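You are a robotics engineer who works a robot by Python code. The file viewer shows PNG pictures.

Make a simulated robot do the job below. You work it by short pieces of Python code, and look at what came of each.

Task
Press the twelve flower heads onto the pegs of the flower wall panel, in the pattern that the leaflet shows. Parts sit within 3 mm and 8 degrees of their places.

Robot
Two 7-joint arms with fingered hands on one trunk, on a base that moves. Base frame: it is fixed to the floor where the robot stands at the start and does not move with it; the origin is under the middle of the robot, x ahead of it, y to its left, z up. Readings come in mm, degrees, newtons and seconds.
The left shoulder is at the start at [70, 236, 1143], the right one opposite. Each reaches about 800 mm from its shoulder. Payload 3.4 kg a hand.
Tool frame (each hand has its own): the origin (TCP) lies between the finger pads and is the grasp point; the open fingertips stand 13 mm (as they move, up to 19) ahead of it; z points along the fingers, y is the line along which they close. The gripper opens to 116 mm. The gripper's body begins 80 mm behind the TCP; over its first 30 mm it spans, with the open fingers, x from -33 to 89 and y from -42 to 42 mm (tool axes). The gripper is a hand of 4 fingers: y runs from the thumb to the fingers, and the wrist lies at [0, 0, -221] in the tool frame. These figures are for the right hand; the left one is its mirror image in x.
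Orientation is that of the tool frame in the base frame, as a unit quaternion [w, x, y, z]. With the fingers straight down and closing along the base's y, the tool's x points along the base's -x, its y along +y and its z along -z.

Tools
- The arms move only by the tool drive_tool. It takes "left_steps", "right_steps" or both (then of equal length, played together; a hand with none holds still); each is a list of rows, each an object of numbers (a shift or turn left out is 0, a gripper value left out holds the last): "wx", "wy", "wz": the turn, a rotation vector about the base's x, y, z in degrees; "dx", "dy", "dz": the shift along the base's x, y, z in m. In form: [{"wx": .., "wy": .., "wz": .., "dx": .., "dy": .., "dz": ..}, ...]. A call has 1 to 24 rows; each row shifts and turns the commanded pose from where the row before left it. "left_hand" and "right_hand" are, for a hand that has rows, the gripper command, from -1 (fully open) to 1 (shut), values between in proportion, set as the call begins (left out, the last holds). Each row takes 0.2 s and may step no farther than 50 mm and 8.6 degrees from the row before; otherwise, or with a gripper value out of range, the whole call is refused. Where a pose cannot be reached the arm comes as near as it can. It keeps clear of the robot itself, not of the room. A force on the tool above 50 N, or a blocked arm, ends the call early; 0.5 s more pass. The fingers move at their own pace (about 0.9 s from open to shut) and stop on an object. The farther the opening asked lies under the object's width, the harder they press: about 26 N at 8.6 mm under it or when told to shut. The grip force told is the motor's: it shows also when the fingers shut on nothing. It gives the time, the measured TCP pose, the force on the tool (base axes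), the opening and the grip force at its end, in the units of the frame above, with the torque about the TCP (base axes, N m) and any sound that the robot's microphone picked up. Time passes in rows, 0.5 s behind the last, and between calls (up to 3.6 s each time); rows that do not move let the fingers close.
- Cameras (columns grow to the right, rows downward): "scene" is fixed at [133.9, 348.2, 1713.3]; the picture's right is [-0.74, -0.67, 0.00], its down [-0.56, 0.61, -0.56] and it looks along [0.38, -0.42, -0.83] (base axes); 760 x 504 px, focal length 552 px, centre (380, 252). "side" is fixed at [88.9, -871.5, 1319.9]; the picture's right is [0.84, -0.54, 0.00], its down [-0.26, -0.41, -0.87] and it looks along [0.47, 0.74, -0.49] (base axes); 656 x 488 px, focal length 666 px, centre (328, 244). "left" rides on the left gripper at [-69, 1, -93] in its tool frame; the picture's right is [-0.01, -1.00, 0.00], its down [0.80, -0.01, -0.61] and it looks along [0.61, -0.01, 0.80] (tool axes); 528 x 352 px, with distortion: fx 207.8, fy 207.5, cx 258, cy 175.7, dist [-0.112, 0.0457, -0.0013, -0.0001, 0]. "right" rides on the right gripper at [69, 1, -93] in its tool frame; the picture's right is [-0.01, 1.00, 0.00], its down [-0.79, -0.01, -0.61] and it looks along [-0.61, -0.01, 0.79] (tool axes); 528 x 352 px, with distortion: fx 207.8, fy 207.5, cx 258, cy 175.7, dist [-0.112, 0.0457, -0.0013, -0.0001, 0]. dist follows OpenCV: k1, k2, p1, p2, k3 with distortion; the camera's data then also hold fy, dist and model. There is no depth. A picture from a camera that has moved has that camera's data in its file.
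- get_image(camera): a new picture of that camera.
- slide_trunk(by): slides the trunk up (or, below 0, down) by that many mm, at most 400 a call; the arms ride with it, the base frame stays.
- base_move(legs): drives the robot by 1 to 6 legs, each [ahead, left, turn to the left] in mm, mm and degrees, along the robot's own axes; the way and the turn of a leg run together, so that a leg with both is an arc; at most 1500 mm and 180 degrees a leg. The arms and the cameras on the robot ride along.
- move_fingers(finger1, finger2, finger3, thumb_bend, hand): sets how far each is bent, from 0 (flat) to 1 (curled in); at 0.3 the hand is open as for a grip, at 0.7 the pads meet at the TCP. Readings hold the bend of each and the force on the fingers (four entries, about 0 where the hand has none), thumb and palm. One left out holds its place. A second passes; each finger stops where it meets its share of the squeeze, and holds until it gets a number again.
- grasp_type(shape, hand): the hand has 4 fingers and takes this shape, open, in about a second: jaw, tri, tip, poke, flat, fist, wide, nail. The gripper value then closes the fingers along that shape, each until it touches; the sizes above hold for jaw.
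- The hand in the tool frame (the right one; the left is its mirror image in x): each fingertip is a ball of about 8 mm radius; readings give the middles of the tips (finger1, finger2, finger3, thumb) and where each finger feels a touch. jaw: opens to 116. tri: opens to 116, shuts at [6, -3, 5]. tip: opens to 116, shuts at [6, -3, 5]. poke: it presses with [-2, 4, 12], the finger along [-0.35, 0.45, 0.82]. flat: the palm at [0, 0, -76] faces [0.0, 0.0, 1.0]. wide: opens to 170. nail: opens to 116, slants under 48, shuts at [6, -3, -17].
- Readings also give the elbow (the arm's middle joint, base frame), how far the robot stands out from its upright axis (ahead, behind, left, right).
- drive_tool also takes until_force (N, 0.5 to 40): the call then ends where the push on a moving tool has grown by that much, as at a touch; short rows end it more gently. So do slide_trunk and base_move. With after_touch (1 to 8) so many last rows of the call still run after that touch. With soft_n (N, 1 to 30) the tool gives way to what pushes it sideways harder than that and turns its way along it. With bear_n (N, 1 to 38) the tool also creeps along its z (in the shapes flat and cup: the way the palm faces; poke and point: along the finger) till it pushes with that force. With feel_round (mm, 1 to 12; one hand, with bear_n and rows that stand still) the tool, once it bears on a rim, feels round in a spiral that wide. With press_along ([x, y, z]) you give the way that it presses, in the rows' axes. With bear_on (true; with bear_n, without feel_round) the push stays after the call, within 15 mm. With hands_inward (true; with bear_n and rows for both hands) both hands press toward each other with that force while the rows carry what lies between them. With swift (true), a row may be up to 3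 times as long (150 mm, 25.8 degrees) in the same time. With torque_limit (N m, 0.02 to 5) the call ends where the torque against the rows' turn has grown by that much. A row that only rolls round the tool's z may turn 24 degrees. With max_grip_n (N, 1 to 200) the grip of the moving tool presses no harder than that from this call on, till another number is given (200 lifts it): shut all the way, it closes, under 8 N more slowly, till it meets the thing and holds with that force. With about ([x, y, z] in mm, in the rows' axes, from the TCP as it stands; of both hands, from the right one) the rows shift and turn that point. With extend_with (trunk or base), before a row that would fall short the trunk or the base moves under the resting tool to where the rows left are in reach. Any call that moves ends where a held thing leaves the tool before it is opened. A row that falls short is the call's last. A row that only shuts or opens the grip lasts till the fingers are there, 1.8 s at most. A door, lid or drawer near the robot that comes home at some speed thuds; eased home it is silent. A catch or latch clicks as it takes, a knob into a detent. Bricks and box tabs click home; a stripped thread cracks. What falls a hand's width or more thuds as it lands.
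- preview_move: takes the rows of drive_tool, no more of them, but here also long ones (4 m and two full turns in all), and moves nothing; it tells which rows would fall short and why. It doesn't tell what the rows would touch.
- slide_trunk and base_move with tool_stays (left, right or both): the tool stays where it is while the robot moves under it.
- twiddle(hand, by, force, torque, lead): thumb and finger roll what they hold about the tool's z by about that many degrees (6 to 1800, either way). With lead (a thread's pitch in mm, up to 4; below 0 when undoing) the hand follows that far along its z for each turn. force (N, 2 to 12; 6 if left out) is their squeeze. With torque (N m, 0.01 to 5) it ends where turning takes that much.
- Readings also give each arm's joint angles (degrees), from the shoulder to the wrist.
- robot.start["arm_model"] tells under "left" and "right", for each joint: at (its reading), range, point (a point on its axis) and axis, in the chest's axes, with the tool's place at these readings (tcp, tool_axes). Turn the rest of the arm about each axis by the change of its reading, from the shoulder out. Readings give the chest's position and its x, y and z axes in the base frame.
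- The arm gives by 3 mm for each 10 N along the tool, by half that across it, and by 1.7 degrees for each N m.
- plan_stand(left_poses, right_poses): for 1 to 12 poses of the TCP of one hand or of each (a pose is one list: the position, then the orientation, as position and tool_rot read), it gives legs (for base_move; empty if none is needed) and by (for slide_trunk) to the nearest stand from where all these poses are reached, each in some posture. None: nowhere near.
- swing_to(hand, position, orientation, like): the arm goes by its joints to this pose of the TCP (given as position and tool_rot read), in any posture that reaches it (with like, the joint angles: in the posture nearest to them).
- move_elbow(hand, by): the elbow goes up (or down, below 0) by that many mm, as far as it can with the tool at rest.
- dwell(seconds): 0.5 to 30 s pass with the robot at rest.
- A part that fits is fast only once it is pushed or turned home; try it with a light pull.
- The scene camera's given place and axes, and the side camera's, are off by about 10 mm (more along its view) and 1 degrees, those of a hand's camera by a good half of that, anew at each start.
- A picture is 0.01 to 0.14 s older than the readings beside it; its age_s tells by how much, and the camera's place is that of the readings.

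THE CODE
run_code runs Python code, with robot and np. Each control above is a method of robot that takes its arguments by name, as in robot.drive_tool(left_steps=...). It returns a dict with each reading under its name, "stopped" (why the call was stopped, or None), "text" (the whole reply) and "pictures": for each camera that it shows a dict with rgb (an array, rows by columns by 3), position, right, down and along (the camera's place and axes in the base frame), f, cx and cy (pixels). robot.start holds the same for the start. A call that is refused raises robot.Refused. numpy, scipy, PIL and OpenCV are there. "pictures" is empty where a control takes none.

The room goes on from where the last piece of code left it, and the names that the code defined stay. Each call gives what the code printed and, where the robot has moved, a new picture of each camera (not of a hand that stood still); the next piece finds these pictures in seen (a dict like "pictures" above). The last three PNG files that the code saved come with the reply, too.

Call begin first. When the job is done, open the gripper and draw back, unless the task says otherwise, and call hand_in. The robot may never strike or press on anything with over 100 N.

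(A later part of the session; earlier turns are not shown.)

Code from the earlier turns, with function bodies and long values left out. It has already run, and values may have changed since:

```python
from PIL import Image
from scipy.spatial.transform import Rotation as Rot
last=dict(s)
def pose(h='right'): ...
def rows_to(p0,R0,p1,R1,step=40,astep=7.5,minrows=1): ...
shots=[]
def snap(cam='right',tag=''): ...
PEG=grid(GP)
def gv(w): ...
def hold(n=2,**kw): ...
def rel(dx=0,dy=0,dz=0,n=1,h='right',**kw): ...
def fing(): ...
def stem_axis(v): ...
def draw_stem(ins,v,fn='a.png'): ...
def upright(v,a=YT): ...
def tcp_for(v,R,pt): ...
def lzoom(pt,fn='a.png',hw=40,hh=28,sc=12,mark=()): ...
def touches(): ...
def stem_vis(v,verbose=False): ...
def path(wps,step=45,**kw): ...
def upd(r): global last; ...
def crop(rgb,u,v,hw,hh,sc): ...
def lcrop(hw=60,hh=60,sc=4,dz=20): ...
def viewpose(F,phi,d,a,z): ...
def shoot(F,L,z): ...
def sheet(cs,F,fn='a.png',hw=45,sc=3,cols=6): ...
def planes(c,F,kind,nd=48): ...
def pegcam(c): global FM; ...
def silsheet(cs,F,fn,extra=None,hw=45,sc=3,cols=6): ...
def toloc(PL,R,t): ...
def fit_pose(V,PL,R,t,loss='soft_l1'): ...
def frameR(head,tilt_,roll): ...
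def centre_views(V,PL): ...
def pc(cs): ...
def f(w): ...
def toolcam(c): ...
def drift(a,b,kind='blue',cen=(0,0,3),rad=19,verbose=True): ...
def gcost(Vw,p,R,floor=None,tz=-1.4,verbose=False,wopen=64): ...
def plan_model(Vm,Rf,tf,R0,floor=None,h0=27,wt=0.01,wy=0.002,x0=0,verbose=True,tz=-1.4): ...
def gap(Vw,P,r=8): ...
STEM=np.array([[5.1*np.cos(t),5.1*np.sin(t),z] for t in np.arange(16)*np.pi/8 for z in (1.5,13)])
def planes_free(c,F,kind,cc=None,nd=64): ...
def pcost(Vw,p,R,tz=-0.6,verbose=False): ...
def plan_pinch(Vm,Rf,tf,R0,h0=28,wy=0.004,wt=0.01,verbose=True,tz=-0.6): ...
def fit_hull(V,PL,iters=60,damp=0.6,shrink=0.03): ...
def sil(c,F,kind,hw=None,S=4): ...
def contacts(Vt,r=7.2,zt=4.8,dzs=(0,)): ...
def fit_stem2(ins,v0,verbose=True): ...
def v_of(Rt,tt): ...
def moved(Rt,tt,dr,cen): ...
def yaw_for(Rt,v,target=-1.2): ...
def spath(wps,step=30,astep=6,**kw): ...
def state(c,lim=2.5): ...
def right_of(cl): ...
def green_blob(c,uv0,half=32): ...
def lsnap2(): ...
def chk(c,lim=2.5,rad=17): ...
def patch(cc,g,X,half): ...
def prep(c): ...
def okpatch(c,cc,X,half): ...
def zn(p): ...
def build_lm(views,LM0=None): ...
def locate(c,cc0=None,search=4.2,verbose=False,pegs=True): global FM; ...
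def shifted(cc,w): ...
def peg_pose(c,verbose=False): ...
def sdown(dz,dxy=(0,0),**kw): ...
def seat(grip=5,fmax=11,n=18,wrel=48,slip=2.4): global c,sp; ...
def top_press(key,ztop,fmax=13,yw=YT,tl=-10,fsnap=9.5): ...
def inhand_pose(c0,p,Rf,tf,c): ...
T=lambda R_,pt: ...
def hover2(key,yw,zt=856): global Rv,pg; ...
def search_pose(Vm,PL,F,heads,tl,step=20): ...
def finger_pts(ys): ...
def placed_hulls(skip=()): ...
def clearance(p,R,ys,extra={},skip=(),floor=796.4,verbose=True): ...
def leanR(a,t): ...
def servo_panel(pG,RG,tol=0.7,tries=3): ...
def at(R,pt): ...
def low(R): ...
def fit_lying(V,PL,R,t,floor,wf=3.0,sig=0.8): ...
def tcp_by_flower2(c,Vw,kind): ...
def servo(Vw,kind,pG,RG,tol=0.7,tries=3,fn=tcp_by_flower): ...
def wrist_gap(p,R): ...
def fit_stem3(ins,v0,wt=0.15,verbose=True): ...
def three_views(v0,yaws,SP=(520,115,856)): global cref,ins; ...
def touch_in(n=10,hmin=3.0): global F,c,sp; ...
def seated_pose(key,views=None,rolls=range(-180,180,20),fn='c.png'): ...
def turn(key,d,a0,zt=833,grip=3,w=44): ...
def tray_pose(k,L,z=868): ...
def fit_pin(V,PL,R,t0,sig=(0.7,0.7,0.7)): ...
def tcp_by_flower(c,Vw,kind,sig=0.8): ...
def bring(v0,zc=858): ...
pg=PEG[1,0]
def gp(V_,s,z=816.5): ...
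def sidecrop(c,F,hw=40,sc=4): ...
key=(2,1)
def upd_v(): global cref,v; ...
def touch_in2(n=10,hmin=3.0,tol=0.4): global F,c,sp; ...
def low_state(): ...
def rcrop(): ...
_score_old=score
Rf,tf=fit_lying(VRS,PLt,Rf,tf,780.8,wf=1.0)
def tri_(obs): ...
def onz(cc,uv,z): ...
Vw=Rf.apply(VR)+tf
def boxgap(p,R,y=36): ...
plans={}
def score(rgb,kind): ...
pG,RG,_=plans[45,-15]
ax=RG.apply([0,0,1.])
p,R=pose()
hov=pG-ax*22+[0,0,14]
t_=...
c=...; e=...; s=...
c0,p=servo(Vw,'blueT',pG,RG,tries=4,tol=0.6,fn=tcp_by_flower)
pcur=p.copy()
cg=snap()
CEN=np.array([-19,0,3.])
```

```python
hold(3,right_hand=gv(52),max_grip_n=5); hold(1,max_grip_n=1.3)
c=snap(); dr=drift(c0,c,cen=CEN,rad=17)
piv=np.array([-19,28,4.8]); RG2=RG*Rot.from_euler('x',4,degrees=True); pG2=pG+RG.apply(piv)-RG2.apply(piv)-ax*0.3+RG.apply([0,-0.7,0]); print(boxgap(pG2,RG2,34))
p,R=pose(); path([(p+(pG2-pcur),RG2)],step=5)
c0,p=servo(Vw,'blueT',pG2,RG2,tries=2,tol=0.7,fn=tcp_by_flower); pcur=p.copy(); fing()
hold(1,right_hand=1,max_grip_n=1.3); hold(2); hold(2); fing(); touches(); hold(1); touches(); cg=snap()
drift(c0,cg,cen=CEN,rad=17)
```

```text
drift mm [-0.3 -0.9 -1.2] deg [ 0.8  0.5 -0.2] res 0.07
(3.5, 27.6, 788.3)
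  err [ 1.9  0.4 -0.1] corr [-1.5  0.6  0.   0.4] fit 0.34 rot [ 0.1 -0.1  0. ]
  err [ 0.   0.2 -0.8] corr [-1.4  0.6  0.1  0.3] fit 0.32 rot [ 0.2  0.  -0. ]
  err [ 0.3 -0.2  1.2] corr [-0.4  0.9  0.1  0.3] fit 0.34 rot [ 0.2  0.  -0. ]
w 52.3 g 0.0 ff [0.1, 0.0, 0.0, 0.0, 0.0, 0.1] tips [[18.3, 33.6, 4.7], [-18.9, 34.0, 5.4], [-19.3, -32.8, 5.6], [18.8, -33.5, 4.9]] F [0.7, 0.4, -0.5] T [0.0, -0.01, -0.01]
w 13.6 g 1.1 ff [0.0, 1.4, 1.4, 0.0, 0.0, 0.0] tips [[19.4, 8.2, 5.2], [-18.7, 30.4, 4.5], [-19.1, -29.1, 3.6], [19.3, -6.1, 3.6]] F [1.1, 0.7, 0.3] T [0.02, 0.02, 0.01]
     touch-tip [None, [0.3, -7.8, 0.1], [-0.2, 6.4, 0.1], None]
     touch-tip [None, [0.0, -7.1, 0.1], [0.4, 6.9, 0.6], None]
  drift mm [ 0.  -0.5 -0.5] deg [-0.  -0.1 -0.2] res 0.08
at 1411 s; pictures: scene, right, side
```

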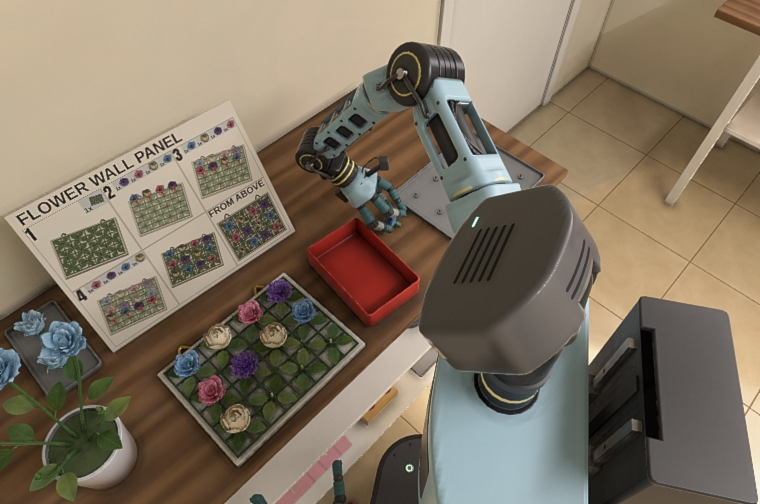

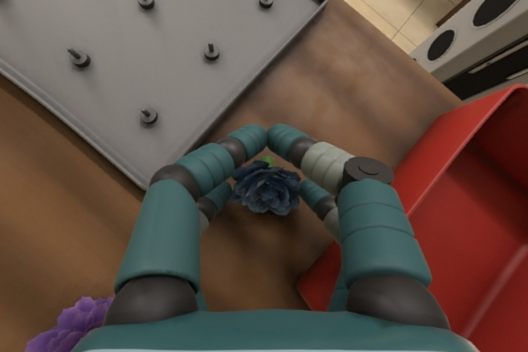

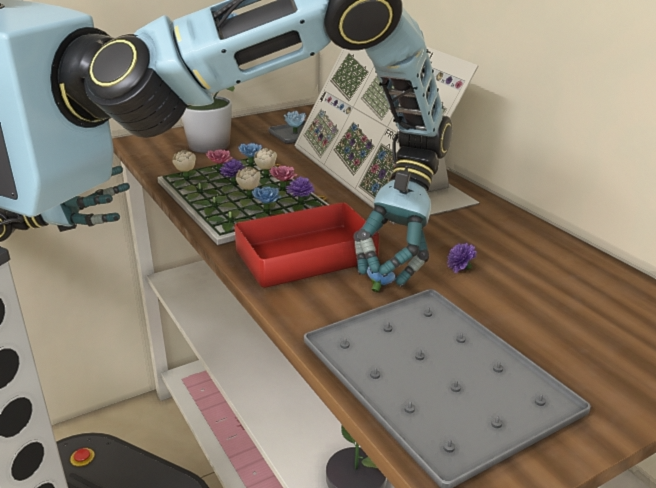

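```python
rel(0,-2,8,n=2); chk(snap()); rel(0,-6,30,n=3); c=snap(); chk(c)
Rt,tt=inhand_pose(c0,pcur,Rf,tf,c); v0=v_of(Rt,tt); ya=yaw_for(Rt,v0,-1.7); print(v0,ya)
R_=upright(v0,70); spath([(tcp_for(v0,R_,[590,-225,840]),R_)],step=20,astep=5); chk(snap()); print(last['right_joint angles'],last['right_elbow'])
upd(robot.slide_trunk(by=1207-last['chest position'][2],tool_stays='both')); chk(snap()); print(last['stopped'],last['chest position'],last['left_position'],last['right_joint angles'],last['right_elbow'])
wps=[(tcp_for(v0,upright(v0,a_),q_),upright(v0,a_)) for a_,q_ in ((110,[570,-50,858]),(160,[525,90,858]),(180,[520,115,856]),(105,[520,115,856]),(32,[520,115,856]),(ya,[505,170,860]),(ya,PEG[key]+[0,0,50]),(ya,PEG[key]+[0,5,-8]))]
def prev(wps):
    p,R=pose(); rows=[]
    for q_,R_ in wps: rows+=rows_to(p,R,q_,R_,80,25); p,R=q_,R_
    return robot.preview_move(right_steps=rows)['text'].split('\n')[0][:400]
print(prev(wps))
```

```text
drift mm [-0.1 -0.   0. ] deg [ 0.1 -0.3  0.1] res 0.03
   ff [0.  1.3 1.4 0. ]     touch-tip [None, [0.0, -8.5, 0.6], [-0.2, 7.3, -0.3], None]
  drift mm [-0.2 -0.1  0. ] deg [ 0.6 -1.1  0.1] res 0.08
   ff [0.  1.4 1.5 0. ]     touch-tip [None, [-0.1, -7.4, 0.9], [0.3, 7.3, 0.6], None]
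[-15.2   2.1  32.3  11.    2.5] 92.19464924944774
  drift mm [-0.7 -0.   0.7] deg [ 0.7 -1.3  0. ] res 0.11
   ff [0.1 1.2 1.3 0.1]     touch-tip [None, [-0.4, -7.7, 0.2], [0.0, 6.7, 0.1], None]
[36.2, 141.0, -71.5, 127.3, -55.3, 44.1, 28.1] [314.2, -319.0, 1263.4]
  drift mm [-0.5 -0.   0.4] deg [ 1.2 -1.1 -0.2] res 0.14
   ff [0.  1.4 1.3 0. ]     touch-tip [None, [0.1, -7.2, 0.0], [0.2, 7.0, 0.7], None]
None [132.4, 68.0, 1201.8] [353.9, 289.8, 799.5] [27.8, 125.8, -79.4, 122.3, -67.1, 27.9, 34.6] [377.4, -332.9, 1324.8]
every row is in reach
at 1421 s; pictures: scene, right, side
```

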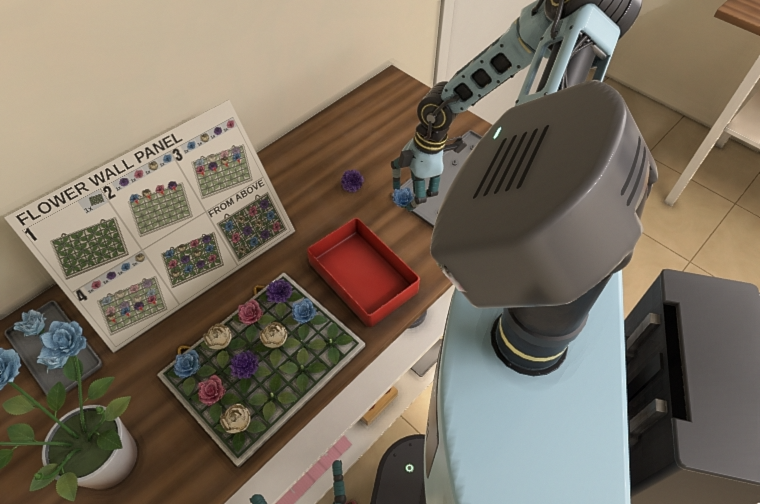

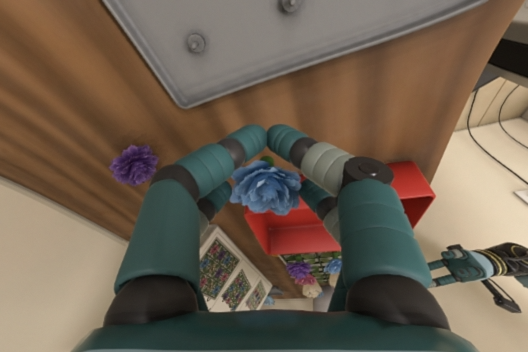

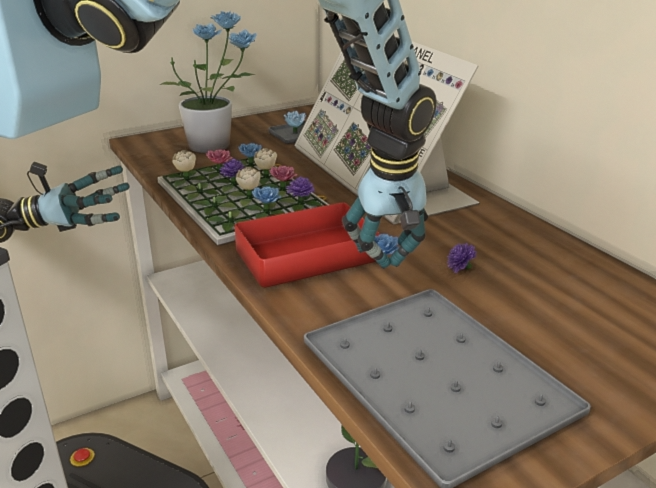

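```python
R_=upright(v0,90); spath([(tcp_for(v0,R_,[620,-225,842]),R_)],step=20,astep=5); print(last['right_joint angles'],last['right_elbow'])
for i in range(4):
    upd(robot.move_elbow(hand='right',by=-70)); print(last['right_joint angles'],last['right_elbow'],pose()[0]); chk(snap())
    if last['right_joint angles'][1]<60: break
```

```text
[33.3, 118.7, -76.6, 112.0, -63.3, 40.5, 11.1] [392.5, -346.3, 1295.9]
[74.6, 118.1, -102.3, 111.7, -81.9, 57.1, 18.2] [350.0, -371.5, 1224.5] [ 619.7 -246.2  870.7]
  drift mm [-0.6 -0.   0.3] deg [ 1.  -0.8 -0. ] res 0.1
   ff [0.1 1.3 1.2 0. ]     touch-tip [None, [-0.4, -7.5, -0.5], [-0.7, 7.3, 0.8], None]
[105.9, 124.5, -118.7, 111.9, -94.4, 73.2, 18.7] [322.4, -370.1, 1150.1] [ 619.7 -246.   870.8]
  drift mm [-0.4 -0.1  0.1] deg [ 0.9 -1.2  0. ] res 0.08
   ff [0.  1.2 1.1 0.1]     touch-tip [None, [0.2, -8.2, 0.7], [0.4, 6.8, 0.5], None]
[128.3, 133.7, -126.8, 111.7, -106.1, 87.8, 15.8] [309.4, -344.3, 1083.6] [ 619.9 -246.1  870.8]
  drift mm [-0.3 -0.1  0.1] deg [ 1.  -1.1 -0. ] res 0.08
   ff [0.1 1.2 1.3 0. ]     touch-tip [None, [0.1, -6.7, 1.1], [-0.6, 6.9, -0.7], None]
[147.5, 145.0, -128.5, 111.7, -119.8, 103.4, 9.3] [314.7, -301.2, 1016.3] [ 619.8 -245.8  871. ]
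  drift mm [-0.4 -0.   0.3] deg [ 0.8 -1.  -0.1] res 0.09
   ff [0.  1.2 1.2 0. ]     touch-tip [None, [-0.7, -7.1, 1.3], [1.1, 6.9, -0.6], None]
at 1430 s; pictures: scene, right, side
```

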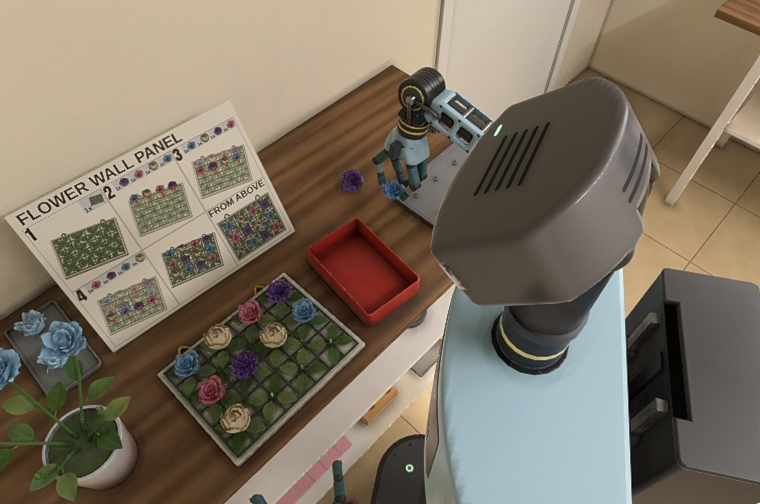

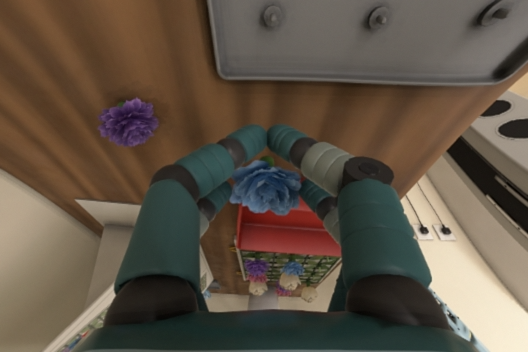

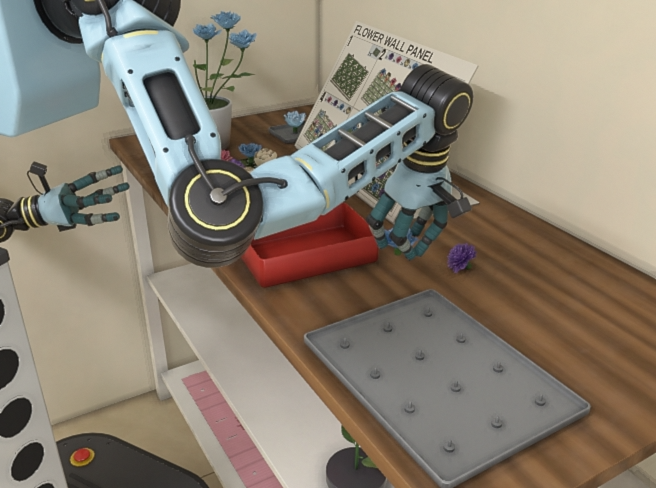

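```python
upd(robot.move_elbow(hand='right',by=1185-last['right_elbow'][2])); print(last['right_joint angles'],last['right_elbow']); chk(snap())
for q_ in ([640,-190,858],[650,-140,860],[640,-80,860]):
    spath([(tcp_for(v0,R_,q_),R_)],step=20,astep=5); print(last['right_joint angles'],last['right_elbow'])
chk(snap())
```

```text
[95.9, 121.7, -114.0, 111.8, -90.2, 67.4, 18.9] [330.9, -372.2, 1179.0]
  drift mm [-0.3 -0.1  0.1] deg [ 1.3 -1.5  0.1] res 0.09
   ff [0.  1.2 1.2 0.1]     touch-tip [None, [-0.3, -7.2, 0.1], [0.0, 7.3, -0.2], None]
[96.0, 115.8, -111.7, 112.7, -89.8, 68.8, 25.7] [355.6, -367.6, 1182.6]
[95.1, 108.5, -112.2, 115.1, -91.3, 66.5, 35.5] [393.6, -359.9, 1187.4]
[93.5, 101.7, -111.4, 120.6, -94.9, 65.1, 48.7] [424.9, -347.1, 1192.5]
  drift mm [-0.1 -0.1 -0.1] deg [ 1.6 -0.7  0.2] res 0.13
   ff [0.  1.1 1.1 0.1]     touch-tip [None, [-0.6, -7.5, 1.0], [-0.3, 6.8, -1.0], None]
at 1438 s; pictures: scene, right, side
```

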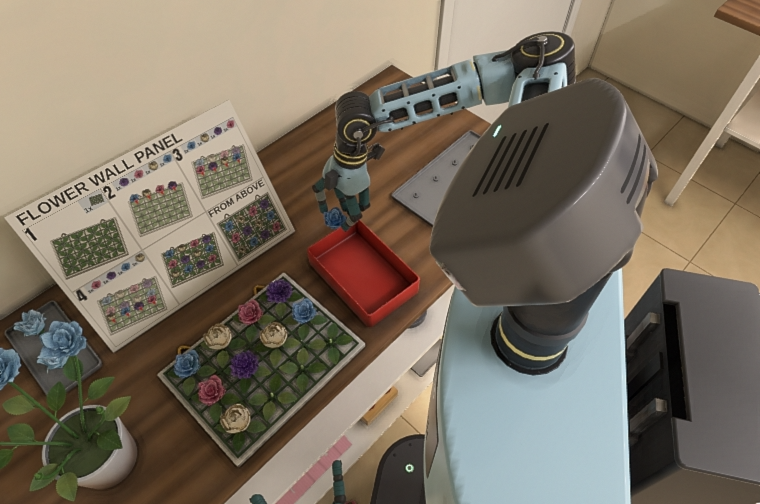

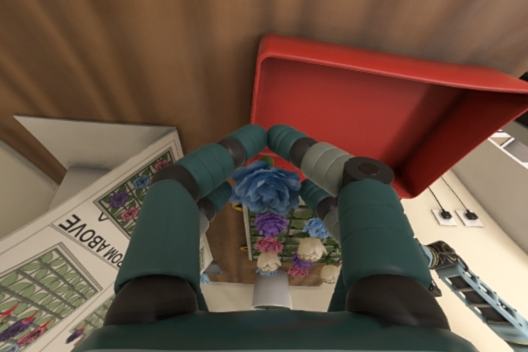

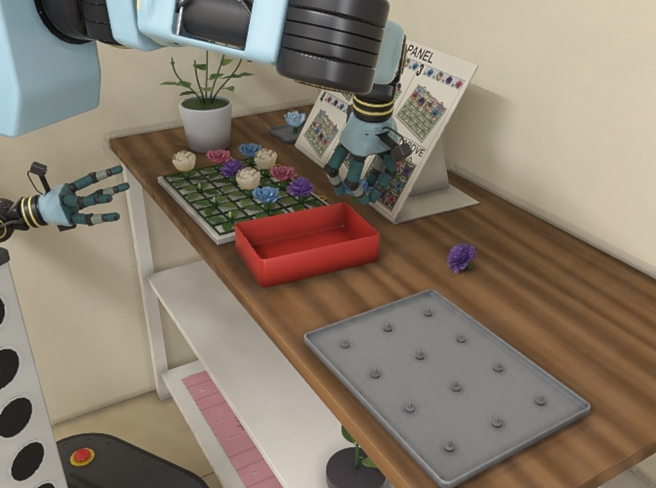

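```python
for a_,q_ in ((100,[630,-10,862]),(115,[600,60,864]),(140,[540,105,862])):
    R_=upright(v0,a_); spath([(tcp_for(v0,R_,q_),R_)],step=22,astep=5); print(last['right_joint angles'],last['right_elbow'])
chk(snap())
assert last['right_joint angles'][0]>0
ins=[]; SP=(520,115,858)
for a_ in (172,38,ya):
    R_=upright(v0,a_); spath([(tcp_for(v0,R_,SP),R_)],astep=6); hold(1); ins.append(lsnap2()); cref=shots[-2]; chk(cref)
v=fit_stem3(ins,v0); draw_stem(ins,v,'a.png'); print(last['right_joint angles'])
```

```text
[92.0, 89.4, -110.0, 121.2, -94.4, 64.4, 51.3] [474.6, -320.7, 1194.7]
[92.5, 75.7, -111.8, 120.5, -94.3, 62.9, 49.4] [519.2, -271.9, 1202.9]
[90.7, 64.6, -110.1, 122.1, -92.8, 64.5, 36.2] [552.1, -233.0, 1198.8]
  drift mm [-1.  -0.2  0.1] deg [ 3.1 -3.7  0. ] res 0.34
   ff [0.  1.1 1.1 0.1]     touch-tip [None, [-0.7, -6.9, 0.6], [0.5, 6.8, -1.3], None]
   lm 13 pegs 0 w [2.55, -0.85, -0.35, -0.08, -0.13, -0.53] med 0.31
  drift mm [-1.1 -0.1  0.5] deg [ 2.6 -2.3  0. ] res 0.17
   ff [0.1 1.1 1.1 0.1]     touch-tip [None, [-0.6, -7.3, 0.5], [-0.1, 6.9, -0.9], None]
   lm 7 pegs 2 w [1.62, 2.65, -0.04, 0.05, -0.02, -0.57] med 0.19
  drift mm [ 0.  -0.3 -0.5] deg [ 2.9 -0.9  0.1] res 0.14
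   ff [0.1 1.  0.9 0.1]     touch-tip [None, [-0.8, -7.6, 0.2], [0.1, 7.0, -1.5], None]
   lm 7 pegs 1 w [1.97, 0.79, -0.25, 0.0, -0.0, -0.63] med 0.22
  drift mm [-0.6 -0.2 -0.2] deg [ 3.4 -1.9  0.1] res 0.13
   ff [0.  0.9 0.8 0.2]     touch-tip [None, [0.2, -7.3, 1.0], [0.3, 6.6, -0.7], None]
stem [-14.39, 0.44, 30.85, 11.92, -2.04] model [-15.2, 2.1, 32.3, 11.0, 2.5] r 4.84 n [41, 42, 43] off [-0.0, -0.1, 0.4, -0.2, -0.1, -0.2, 0.1, 0.2, -0.1, -0.2, -0.2]
[89.0, 66.2, -112.6, 135.9, -112.8, 63.7, 102.2]
at 1457 s; pictures: scene, right, side, a.png
```

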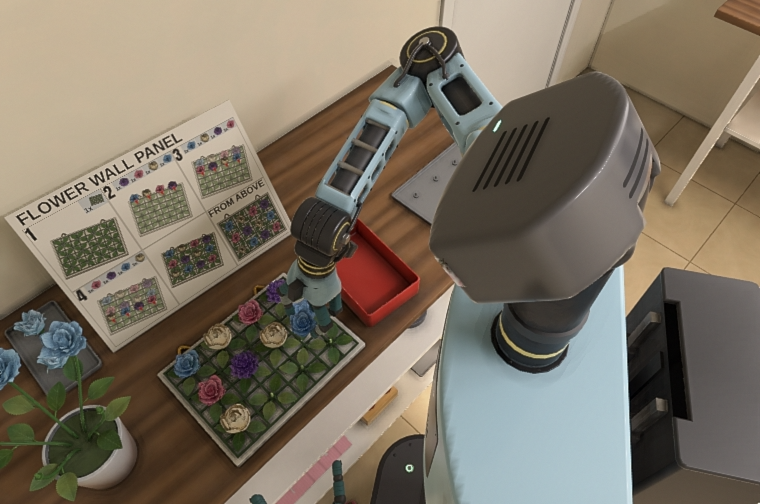

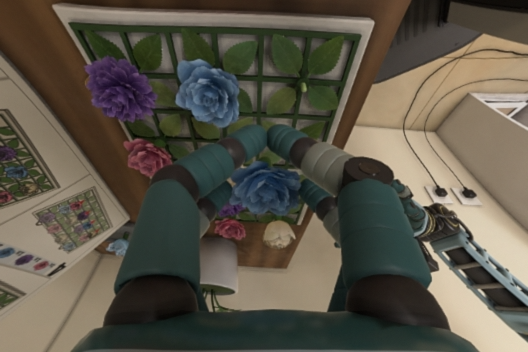

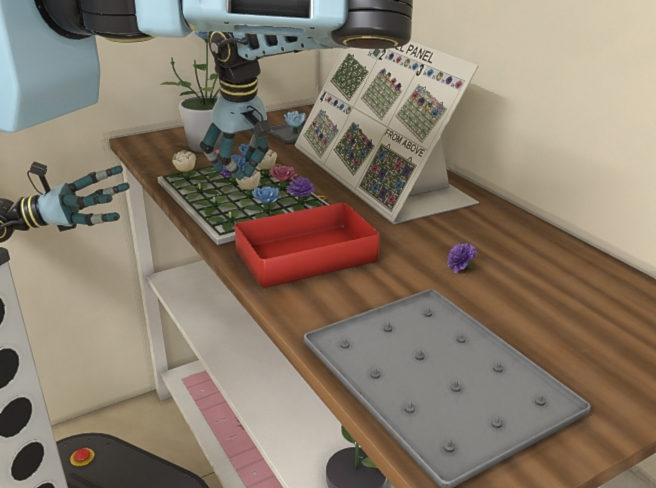

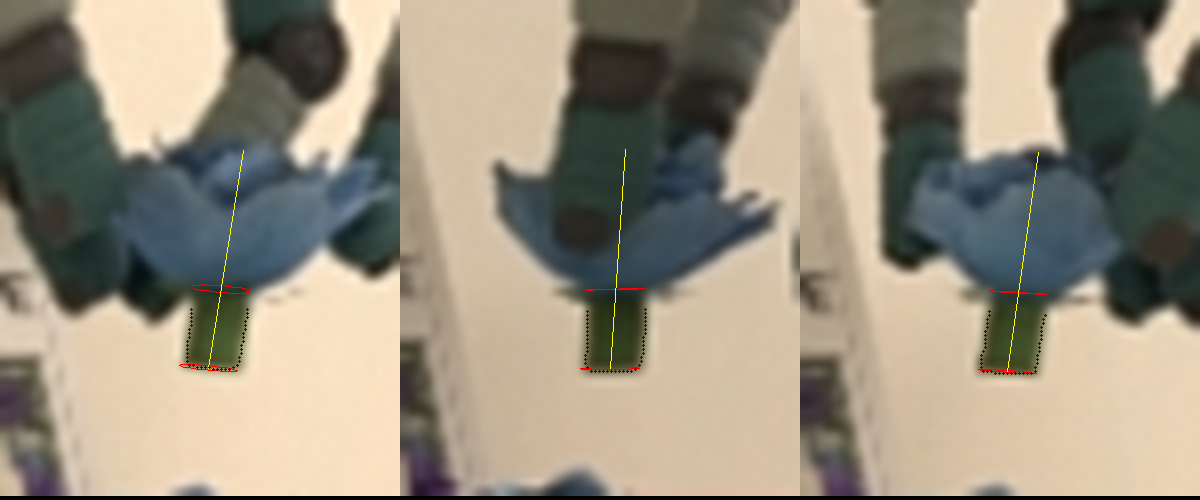

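```python
Rv=upright(v,ya); q=tcp_for(v,Rv,PEG[key]+[0,0,-2]); tips=np.array(last['right_fingertips'])
clearance(q,Rv,np.abs(tips[:,1]),skip=[key]); clearance(q,Rv,[34]*4,skip=[key])
spath([(tcp_for(v,Rv,[508,170,860]),Rv)],step=25); 
c,sp=hover2(key,ya,856); upd_v(); c,sp=stem_vis(v,True); print(sp-pg); lzoom(pg+[0,0,8],'a.png',hw=20,hh=20,sc=18,mark=[pg,sp]); print(last['right_finger forces'],last['right_joint angles']); touches()
```

```text
clear {(1, 2): 11.2, (1, 1): 7.1, 'floor': 18.2}
  clear {(1, 2): 3.0, (1, 1): 2.8, 'floor': 17.2}
   lm 8 pegs 1 w [2.91, 1.12, 0.02, 0.0, -0.06, -0.69] med 0.22
hover [ 0.4  0.6 12. ]
      [-0.5  0.3  9.2]
  drift mm [-0.2 -0.   0.2] deg [-0.3  0.2 -0. ] res 0.07
  drift mm [-0.2 -0.   0.2] deg [-0.3  0.1 -0. ] res 0.06
v [-14.6   0.5  31.1  12.   -1.8]
   lm 10 pegs 1 w [2.53, 1.42, 0.08, 0.07, -0.06, -0.55] med 0.33
[-0.7  0.7  8.8]
[0.0, 0.9, 0.7, 0.0, 0.1, 0.1] [81.8, 40.4, -108.8, 117.3, -109.7, 59.8, 109.7]
     touch-tip [None, [-0.7, -7.5, -0.2], [-0.6, 4.6, -1.3], None]
at 1464 s; pictures: scene, right, side, a.png
```

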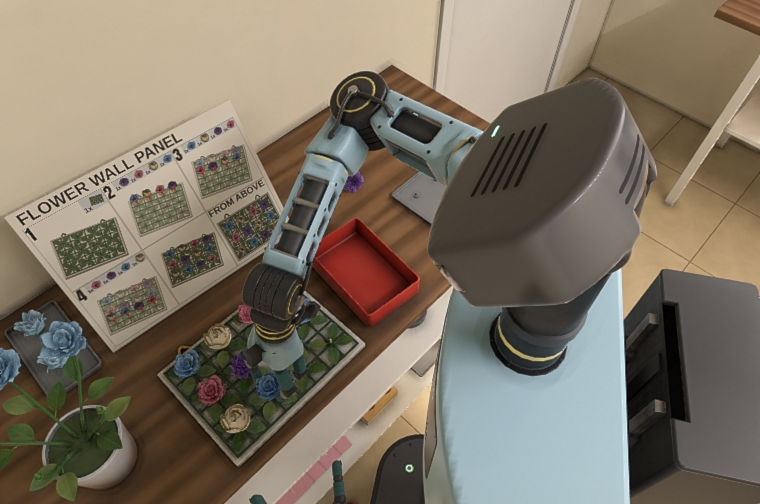

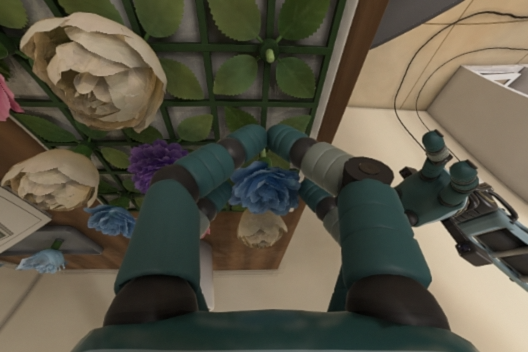

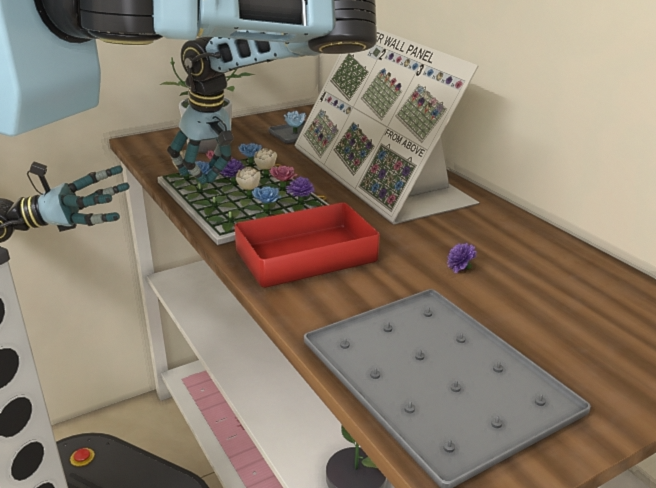

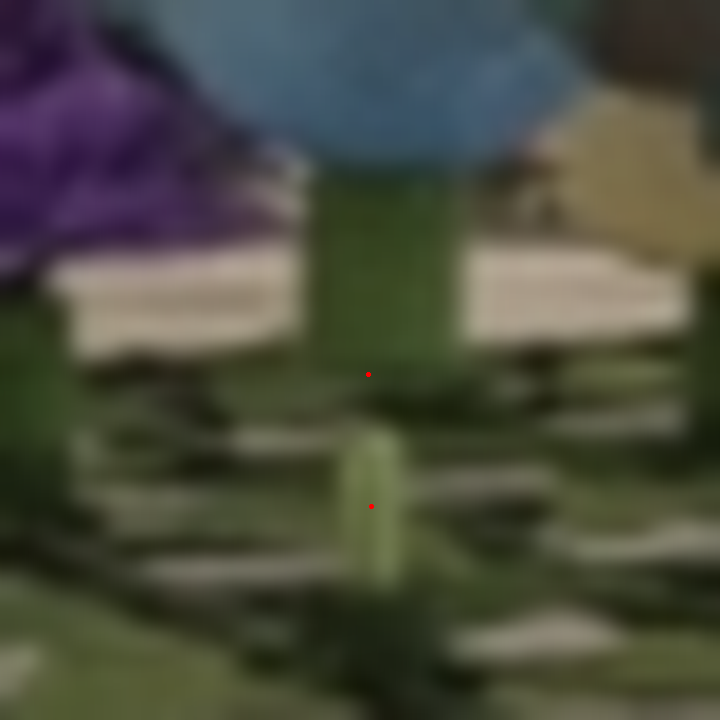

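```python
v[:3]+=Rv.inv().apply(np.array([-0.2,-1.0,0]))
c,sp=stem_vis(v); cref=c
for it in range(3):
    e=(pg-sp)[:2]
    if np.linalg.norm(e)<0.45: break
    rel(e[0]*0.75,e[1]*0.75,-0.3); hold(1); c,sp=stem_vis(v); print(sp-pg)
lzoom(pg+[0,0,8],'b.png',hw=20,hh=20,sc=18,mark=[pg,sp])
touch_in2()
```

```text
[-0.3  0.2  8.8]
stem [-0.3  0.2  8.2] F [0.  0.2 0. ] ff [0.  0.9 0.8 0. ] drift [-0.  0.  0.] [-0. -0. -0.]
stem [-0.3  0.   6.8] F [-0.1 -0.4 -0.1] ff [0.  1.  0.9 0. ] drift [-0.  0.  0.] [-0.  0. -0.]
stem [-0.3  0.   6.8] F [-0.2  0.2  0. ] ff [0.  0.8 0.9 0. ] drift [-0.  0.  0.] [-0. -0. -0.]
stem [-0.7  0.3  5. ] F [0.6 0.1 0.2] ff [0.  0.9 1.  0. ] drift [-0.1  0.   0.1] [-0. -0. -0.]
stem [-0.2 -0.7  5.2] F [0.3 0.2 0.1] ff [0.  1.  0.7 0. ] drift [-0.1  0.   0.1] [-0.  0. -0.]
stem [-0.4 -0.6  4.4] F [ 0.   0.2 -0.1] ff [0.  0.8 0.6 0.1] drift [-0.  -0.6 -1.8] [ 4.  0. -0.]
at 1474 s; pictures: scene, right, side, b.png, a.png
```

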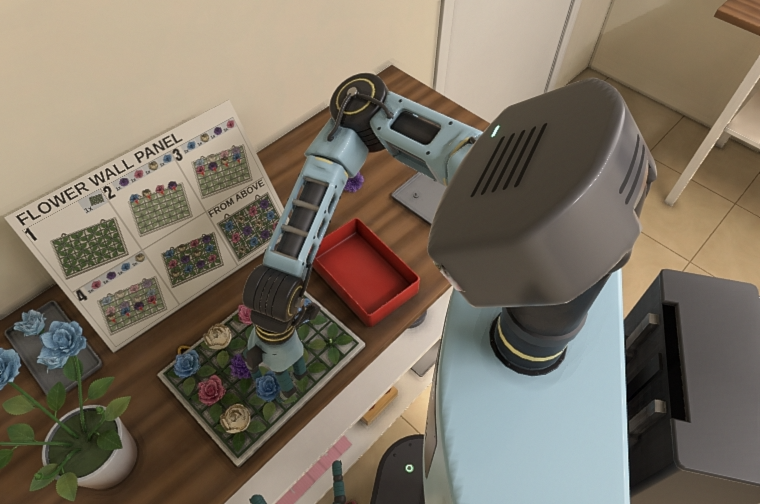

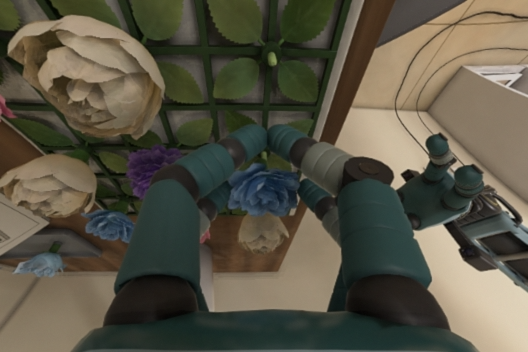

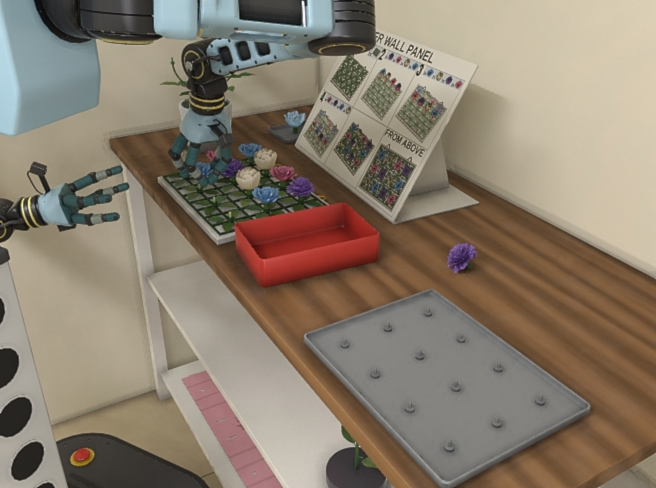

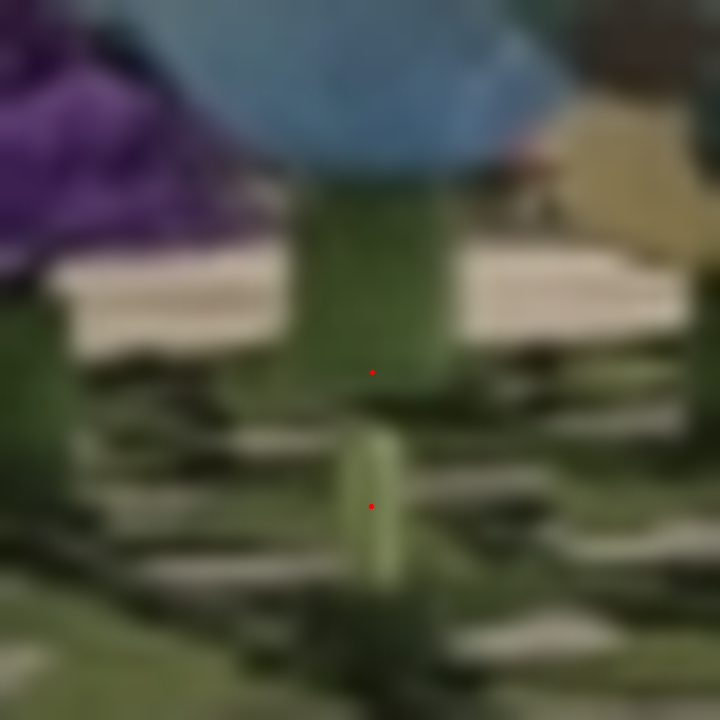

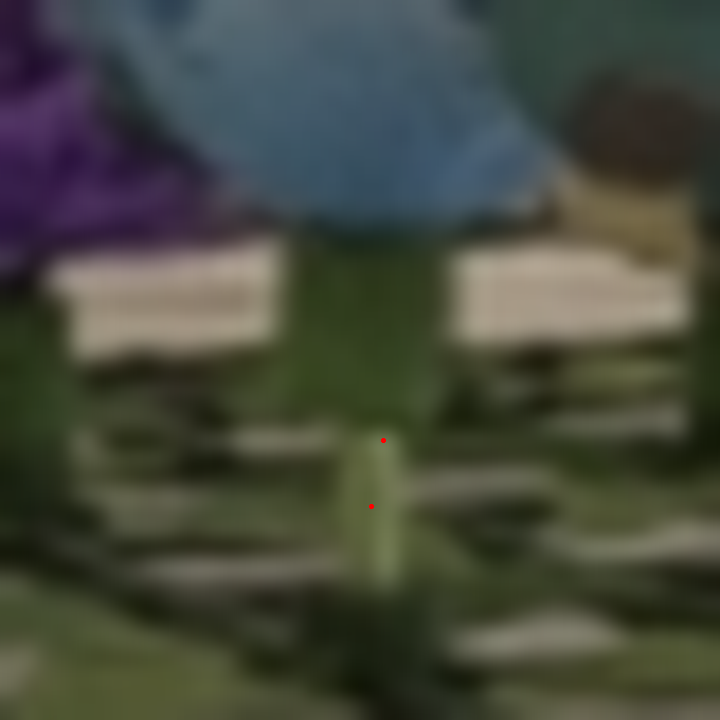

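```python
touches(); rel(0,0,3.5); hold(1); upd_v(); touches(); fing()
c,sp=stem_vis(v,True); print(sp-pg,pose()[1].apply(stem_axis(v)).round(3).tolist())
lzoom(pg+[0,0,8],'a.png',hw=20,hh=20,sc=18,mark=[pg,sp]); Image.fromarray(c['rgb'][110:240,190:340]).resize((900,780),Image.BICUBIC).save('b.png')
```

```text
touch-tip [None, [0.8, -7.3, 0.5], [-0.4, 4.0, -6.1], None]
  drift mm [-0.  -0.7 -1.8] deg [ 4.1  0.1 -0.1] res 0.16
v [-13.6  -1.9  29.1  12.2  -5.9]
     touch-tip [None, [0.4, -7.6, -1.5], [-0.7, 4.2, -5.6], None]
w 13.0 g 1.1 ff [0.1, 0.8, 0.6, 0.0, 0.1, 0.0] tips [[19.4, 8.2, 5.2], [-19.5, 29.5, 5.0], [-18.5, -27.3, 4.0], [19.3, -6.1, 3.6]] F [-0.2, -0.8, 0.3] T [-0.02, 0.02, 0.01]
   lm 9 pegs 1 w [2.5, 1.44, -0.16, 0.04, 0.04, -0.48] med 0.27
[ 2.4 -0.5  8.3] [0.066, 0.002, -0.998]
at 1477 s; pictures: scene, right, side, a.png, b.png
```

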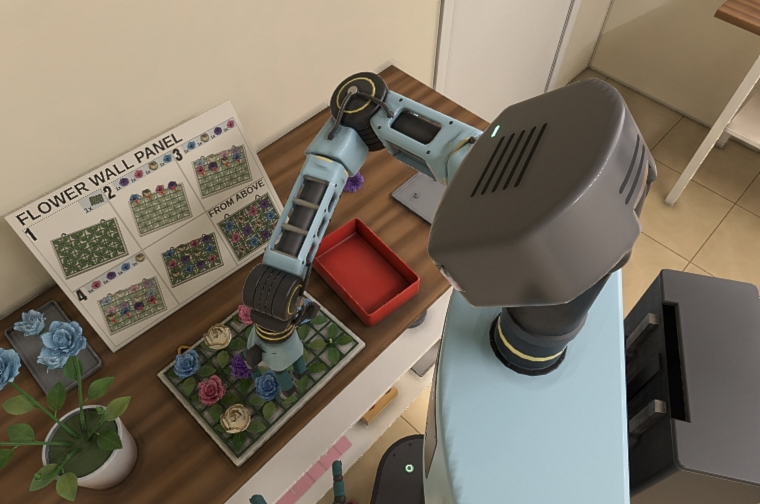

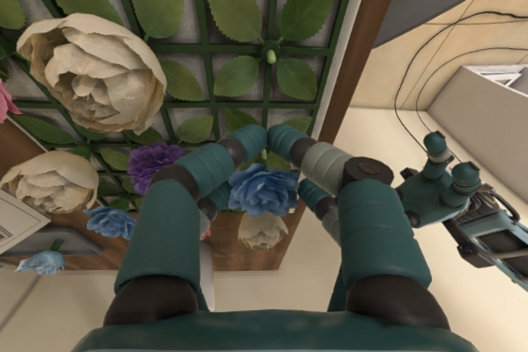

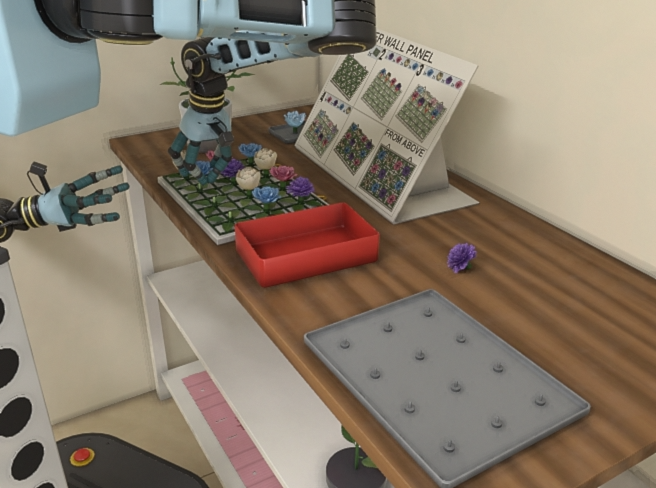

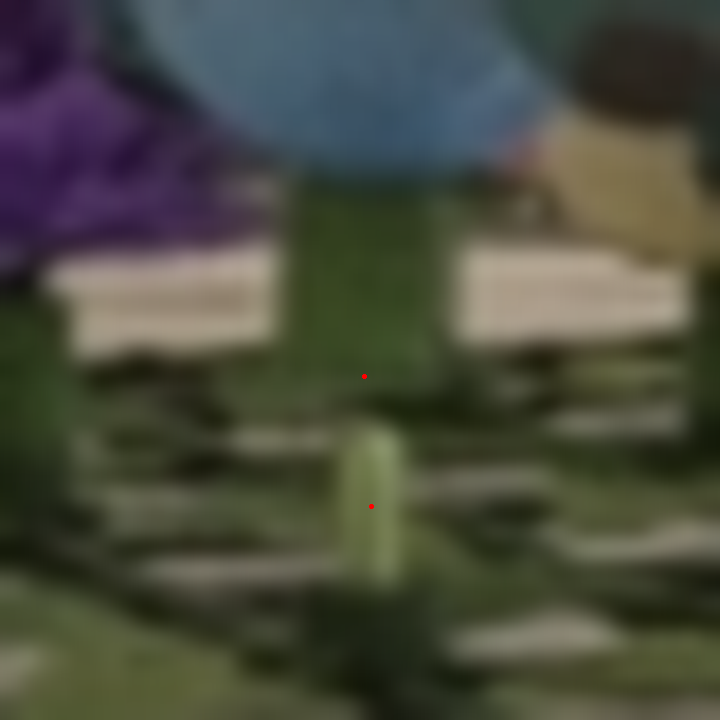

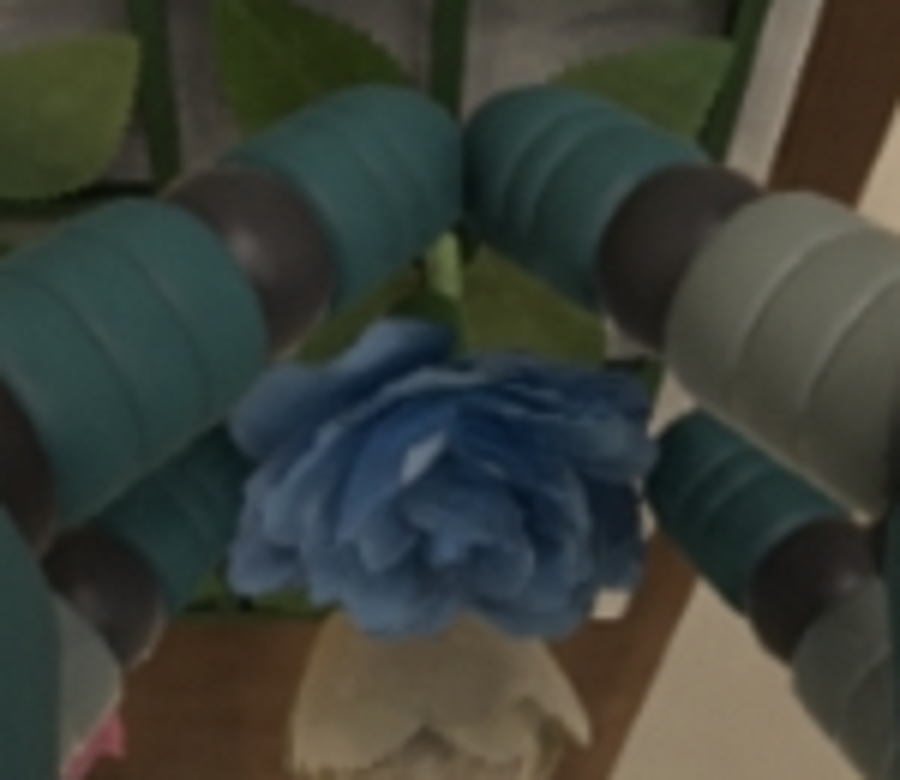

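```python
c_good=cg; v_good=None
dg=drift(c_good,snap(),cen=CEN,rad=17)
rel(0,0,48,n=4)
for a_,q_ in ((92,[520,130,864]),(92,[600,40,864]),(92,[620,-90,858]),(92,[605,-210,845]),(92,[605,-210,795])):
    R_=upright(v,a_); spath([(tcp_for(v,R_,q_),R_)],step=30,astep=5); print(last['right_joint angles'],last['right_elbow'])
upd_v(); touches(); print(last['right_finger forces'])
R_=upright(v,92); spath([(tcp_for(v,R_,[605,-210,786]),R_)],step=5,astep=3); hold(1); print(low_state())
```

```text
drift mm [-0.9 -0.9 -1.8] deg [ 7.2 -2.3  0.1] res 0.22
[87.6, 64.0, -107.4, 129.2, -98.6, 63.2, 93.6] [554.9, -231.0, 1189.1]
[86.6, 80.2, -105.3, 119.9, -89.2, 65.2, 65.4] [506.5, -293.2, 1192.4]
[83.2, 100.4, -103.3, 116.2, -84.2, 67.5, 40.1] [429.5, -346.0, 1197.8]
[85.2, 114.9, -107.5, 110.2, -81.7, 69.4, 19.5] [363.2, -368.8, 1202.4]
[82.8, 109.5, -114.9, 104.1, -80.3, 59.9, 15.7] [386.5, -364.3, 1197.0]
  drift mm [-0.5 -0.3  0.1] deg [ 1.3  0.3 -0.6] res 0.23
v [-14.   -2.9  29.1  12.4  -7.3]
     touch-tip [None, [0.0, -8.0, -1.5], [-1.0, 4.5, -5.3], None]
[0.0, 0.5, 0.5, 0.0, 0.0, 0.0]
(np.float64(785.0904144980975), np.float64(794.3093671827666))
at 1490 s; pictures: scene, right, side
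```

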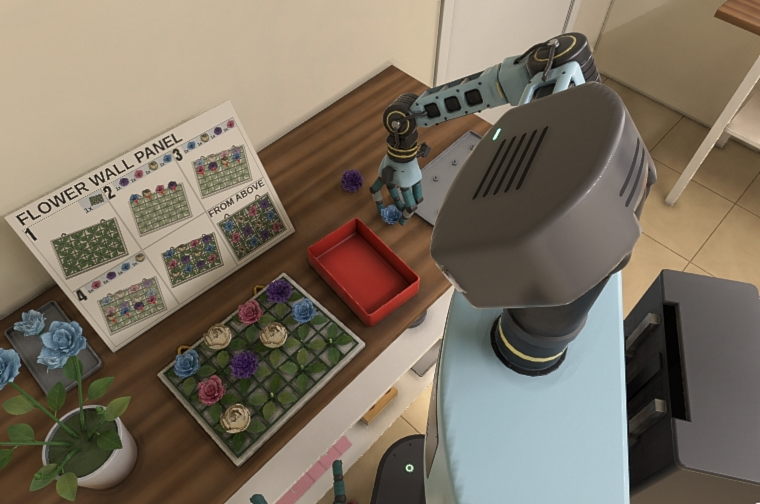

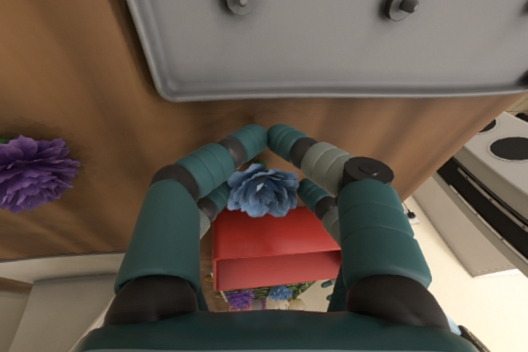

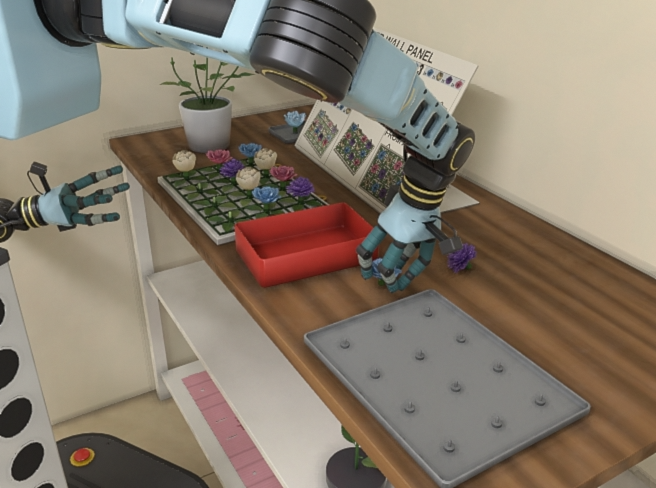

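```python
cref=snap()
for it in range(9):
    upd(robot.drive_tool(right_steps=[dict(dz=-0.0009),{},{}])); F=np.array(last['right_mean force']); c=snap(); dr=drift(cref,c,cen=CEN,rad=17,verbose=False)
    print(np.round(low_state(),1),F,dr.round(1),np.array(last['right_finger forces'])[[0,1,2,4]])
    if np.linalg.norm(dr[:3])>0.4: break
else: raise RuntimeError('no touch')
bl=last['right_bend']; print(bl)
for d in (0.012,0.035):
    upd(robot.move_fingers(finger2=bl[1]-d,finger3=bl[2]-d,hand='right')); fing(); touches(); drift(cref,snap(),cen=CEN,rad=17)
rcrop().save('b.png')
```

```text
[785.7 794.9] [-0.3  0.   0.2] [ 0. -0. -0.  0.  0.  0.] [0.  0.6 0.5 0. ]
[785.6 794.8] [ 0.3 -0.1  0.3] [ 0.1 -0.  -0.1 -0.   0.1 -0. ] [0.  0.6 0.6 0. ]
[784.2 793.4] [-0.1 -0.2 -0.1] [ 0.  0. -0.  0.  0. -0.] [0.  0.7 0.4 0. ]
[781.6 790.8] [-0.5 -0.2 -0.3] [ 0.  0. -0. -0.  0. -0.] [0.  0.6 0.4 0. ]
[781.4 790.6] [ 0.3 -0.4 -0.1] [ 0.   0.  -0.  -0.1 -0.  -0. ] [0.1 0.6 0.4 0.1]
[780.9 790.1] [-0.2  0.8 -0.2] [ 0.  0. -0. -0.  0. -0.] [0.1 0.5 0.5 0. ]
[780.2 789.4] [-0.1  0.4 -0.4] [ 0.  0. -0.  0.  0. -0.] [0.  0.6 0.5 0.1]
[779.4 788.6] [-0.3 -0.2  0.2] [-0.   0.  -0.3  0.2  0.5 -0.1] [0.  0.7 0.5 0. ]
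[777.  786.2] [-0.1 -0.1 -0.3] [-1.1 -0.7 -1.7  4.8 -1.1 -0.5] [0.2 0.3 0.2 0.1]
[0.7, 0.56, 0.57, 0.7]
w 0.0 g 0.1 ff [0.0, 0.0, 0.1, 0.0, 0.1, 0.0] tips [[19.1, 7.7, 3.5], [-19.2, 29.4, 4.6], [-19.5, -29.3, 4.8], [19.3, -6.1, 3.6]] F [0.2, -0.2, 0.5] T [0.0, -0.02, -0.01]
  drift mm [-0.1 -1.8 -2.5] deg [ 3.  -0.8  0.2] res 0.14
w 0.0 g 0.1 ff [0.1, 0.1, 0.0, 0.1, 0.0, 0.0] tips [[19.1, 7.7, 3.5], [-17.9, 33.0, 3.9], [-19.4, -32.1, 4.5], [19.3, -6.1, 3.6]] F [0.3, 0.8, 0.2] T [-0.01, 0.04, -0.03]
  drift mm [ 0.5 -3.4 -3.5] deg [0.2 1.6 0.9] res 0.16
at 1502 s; pictures: scene, right, side, b.png
```

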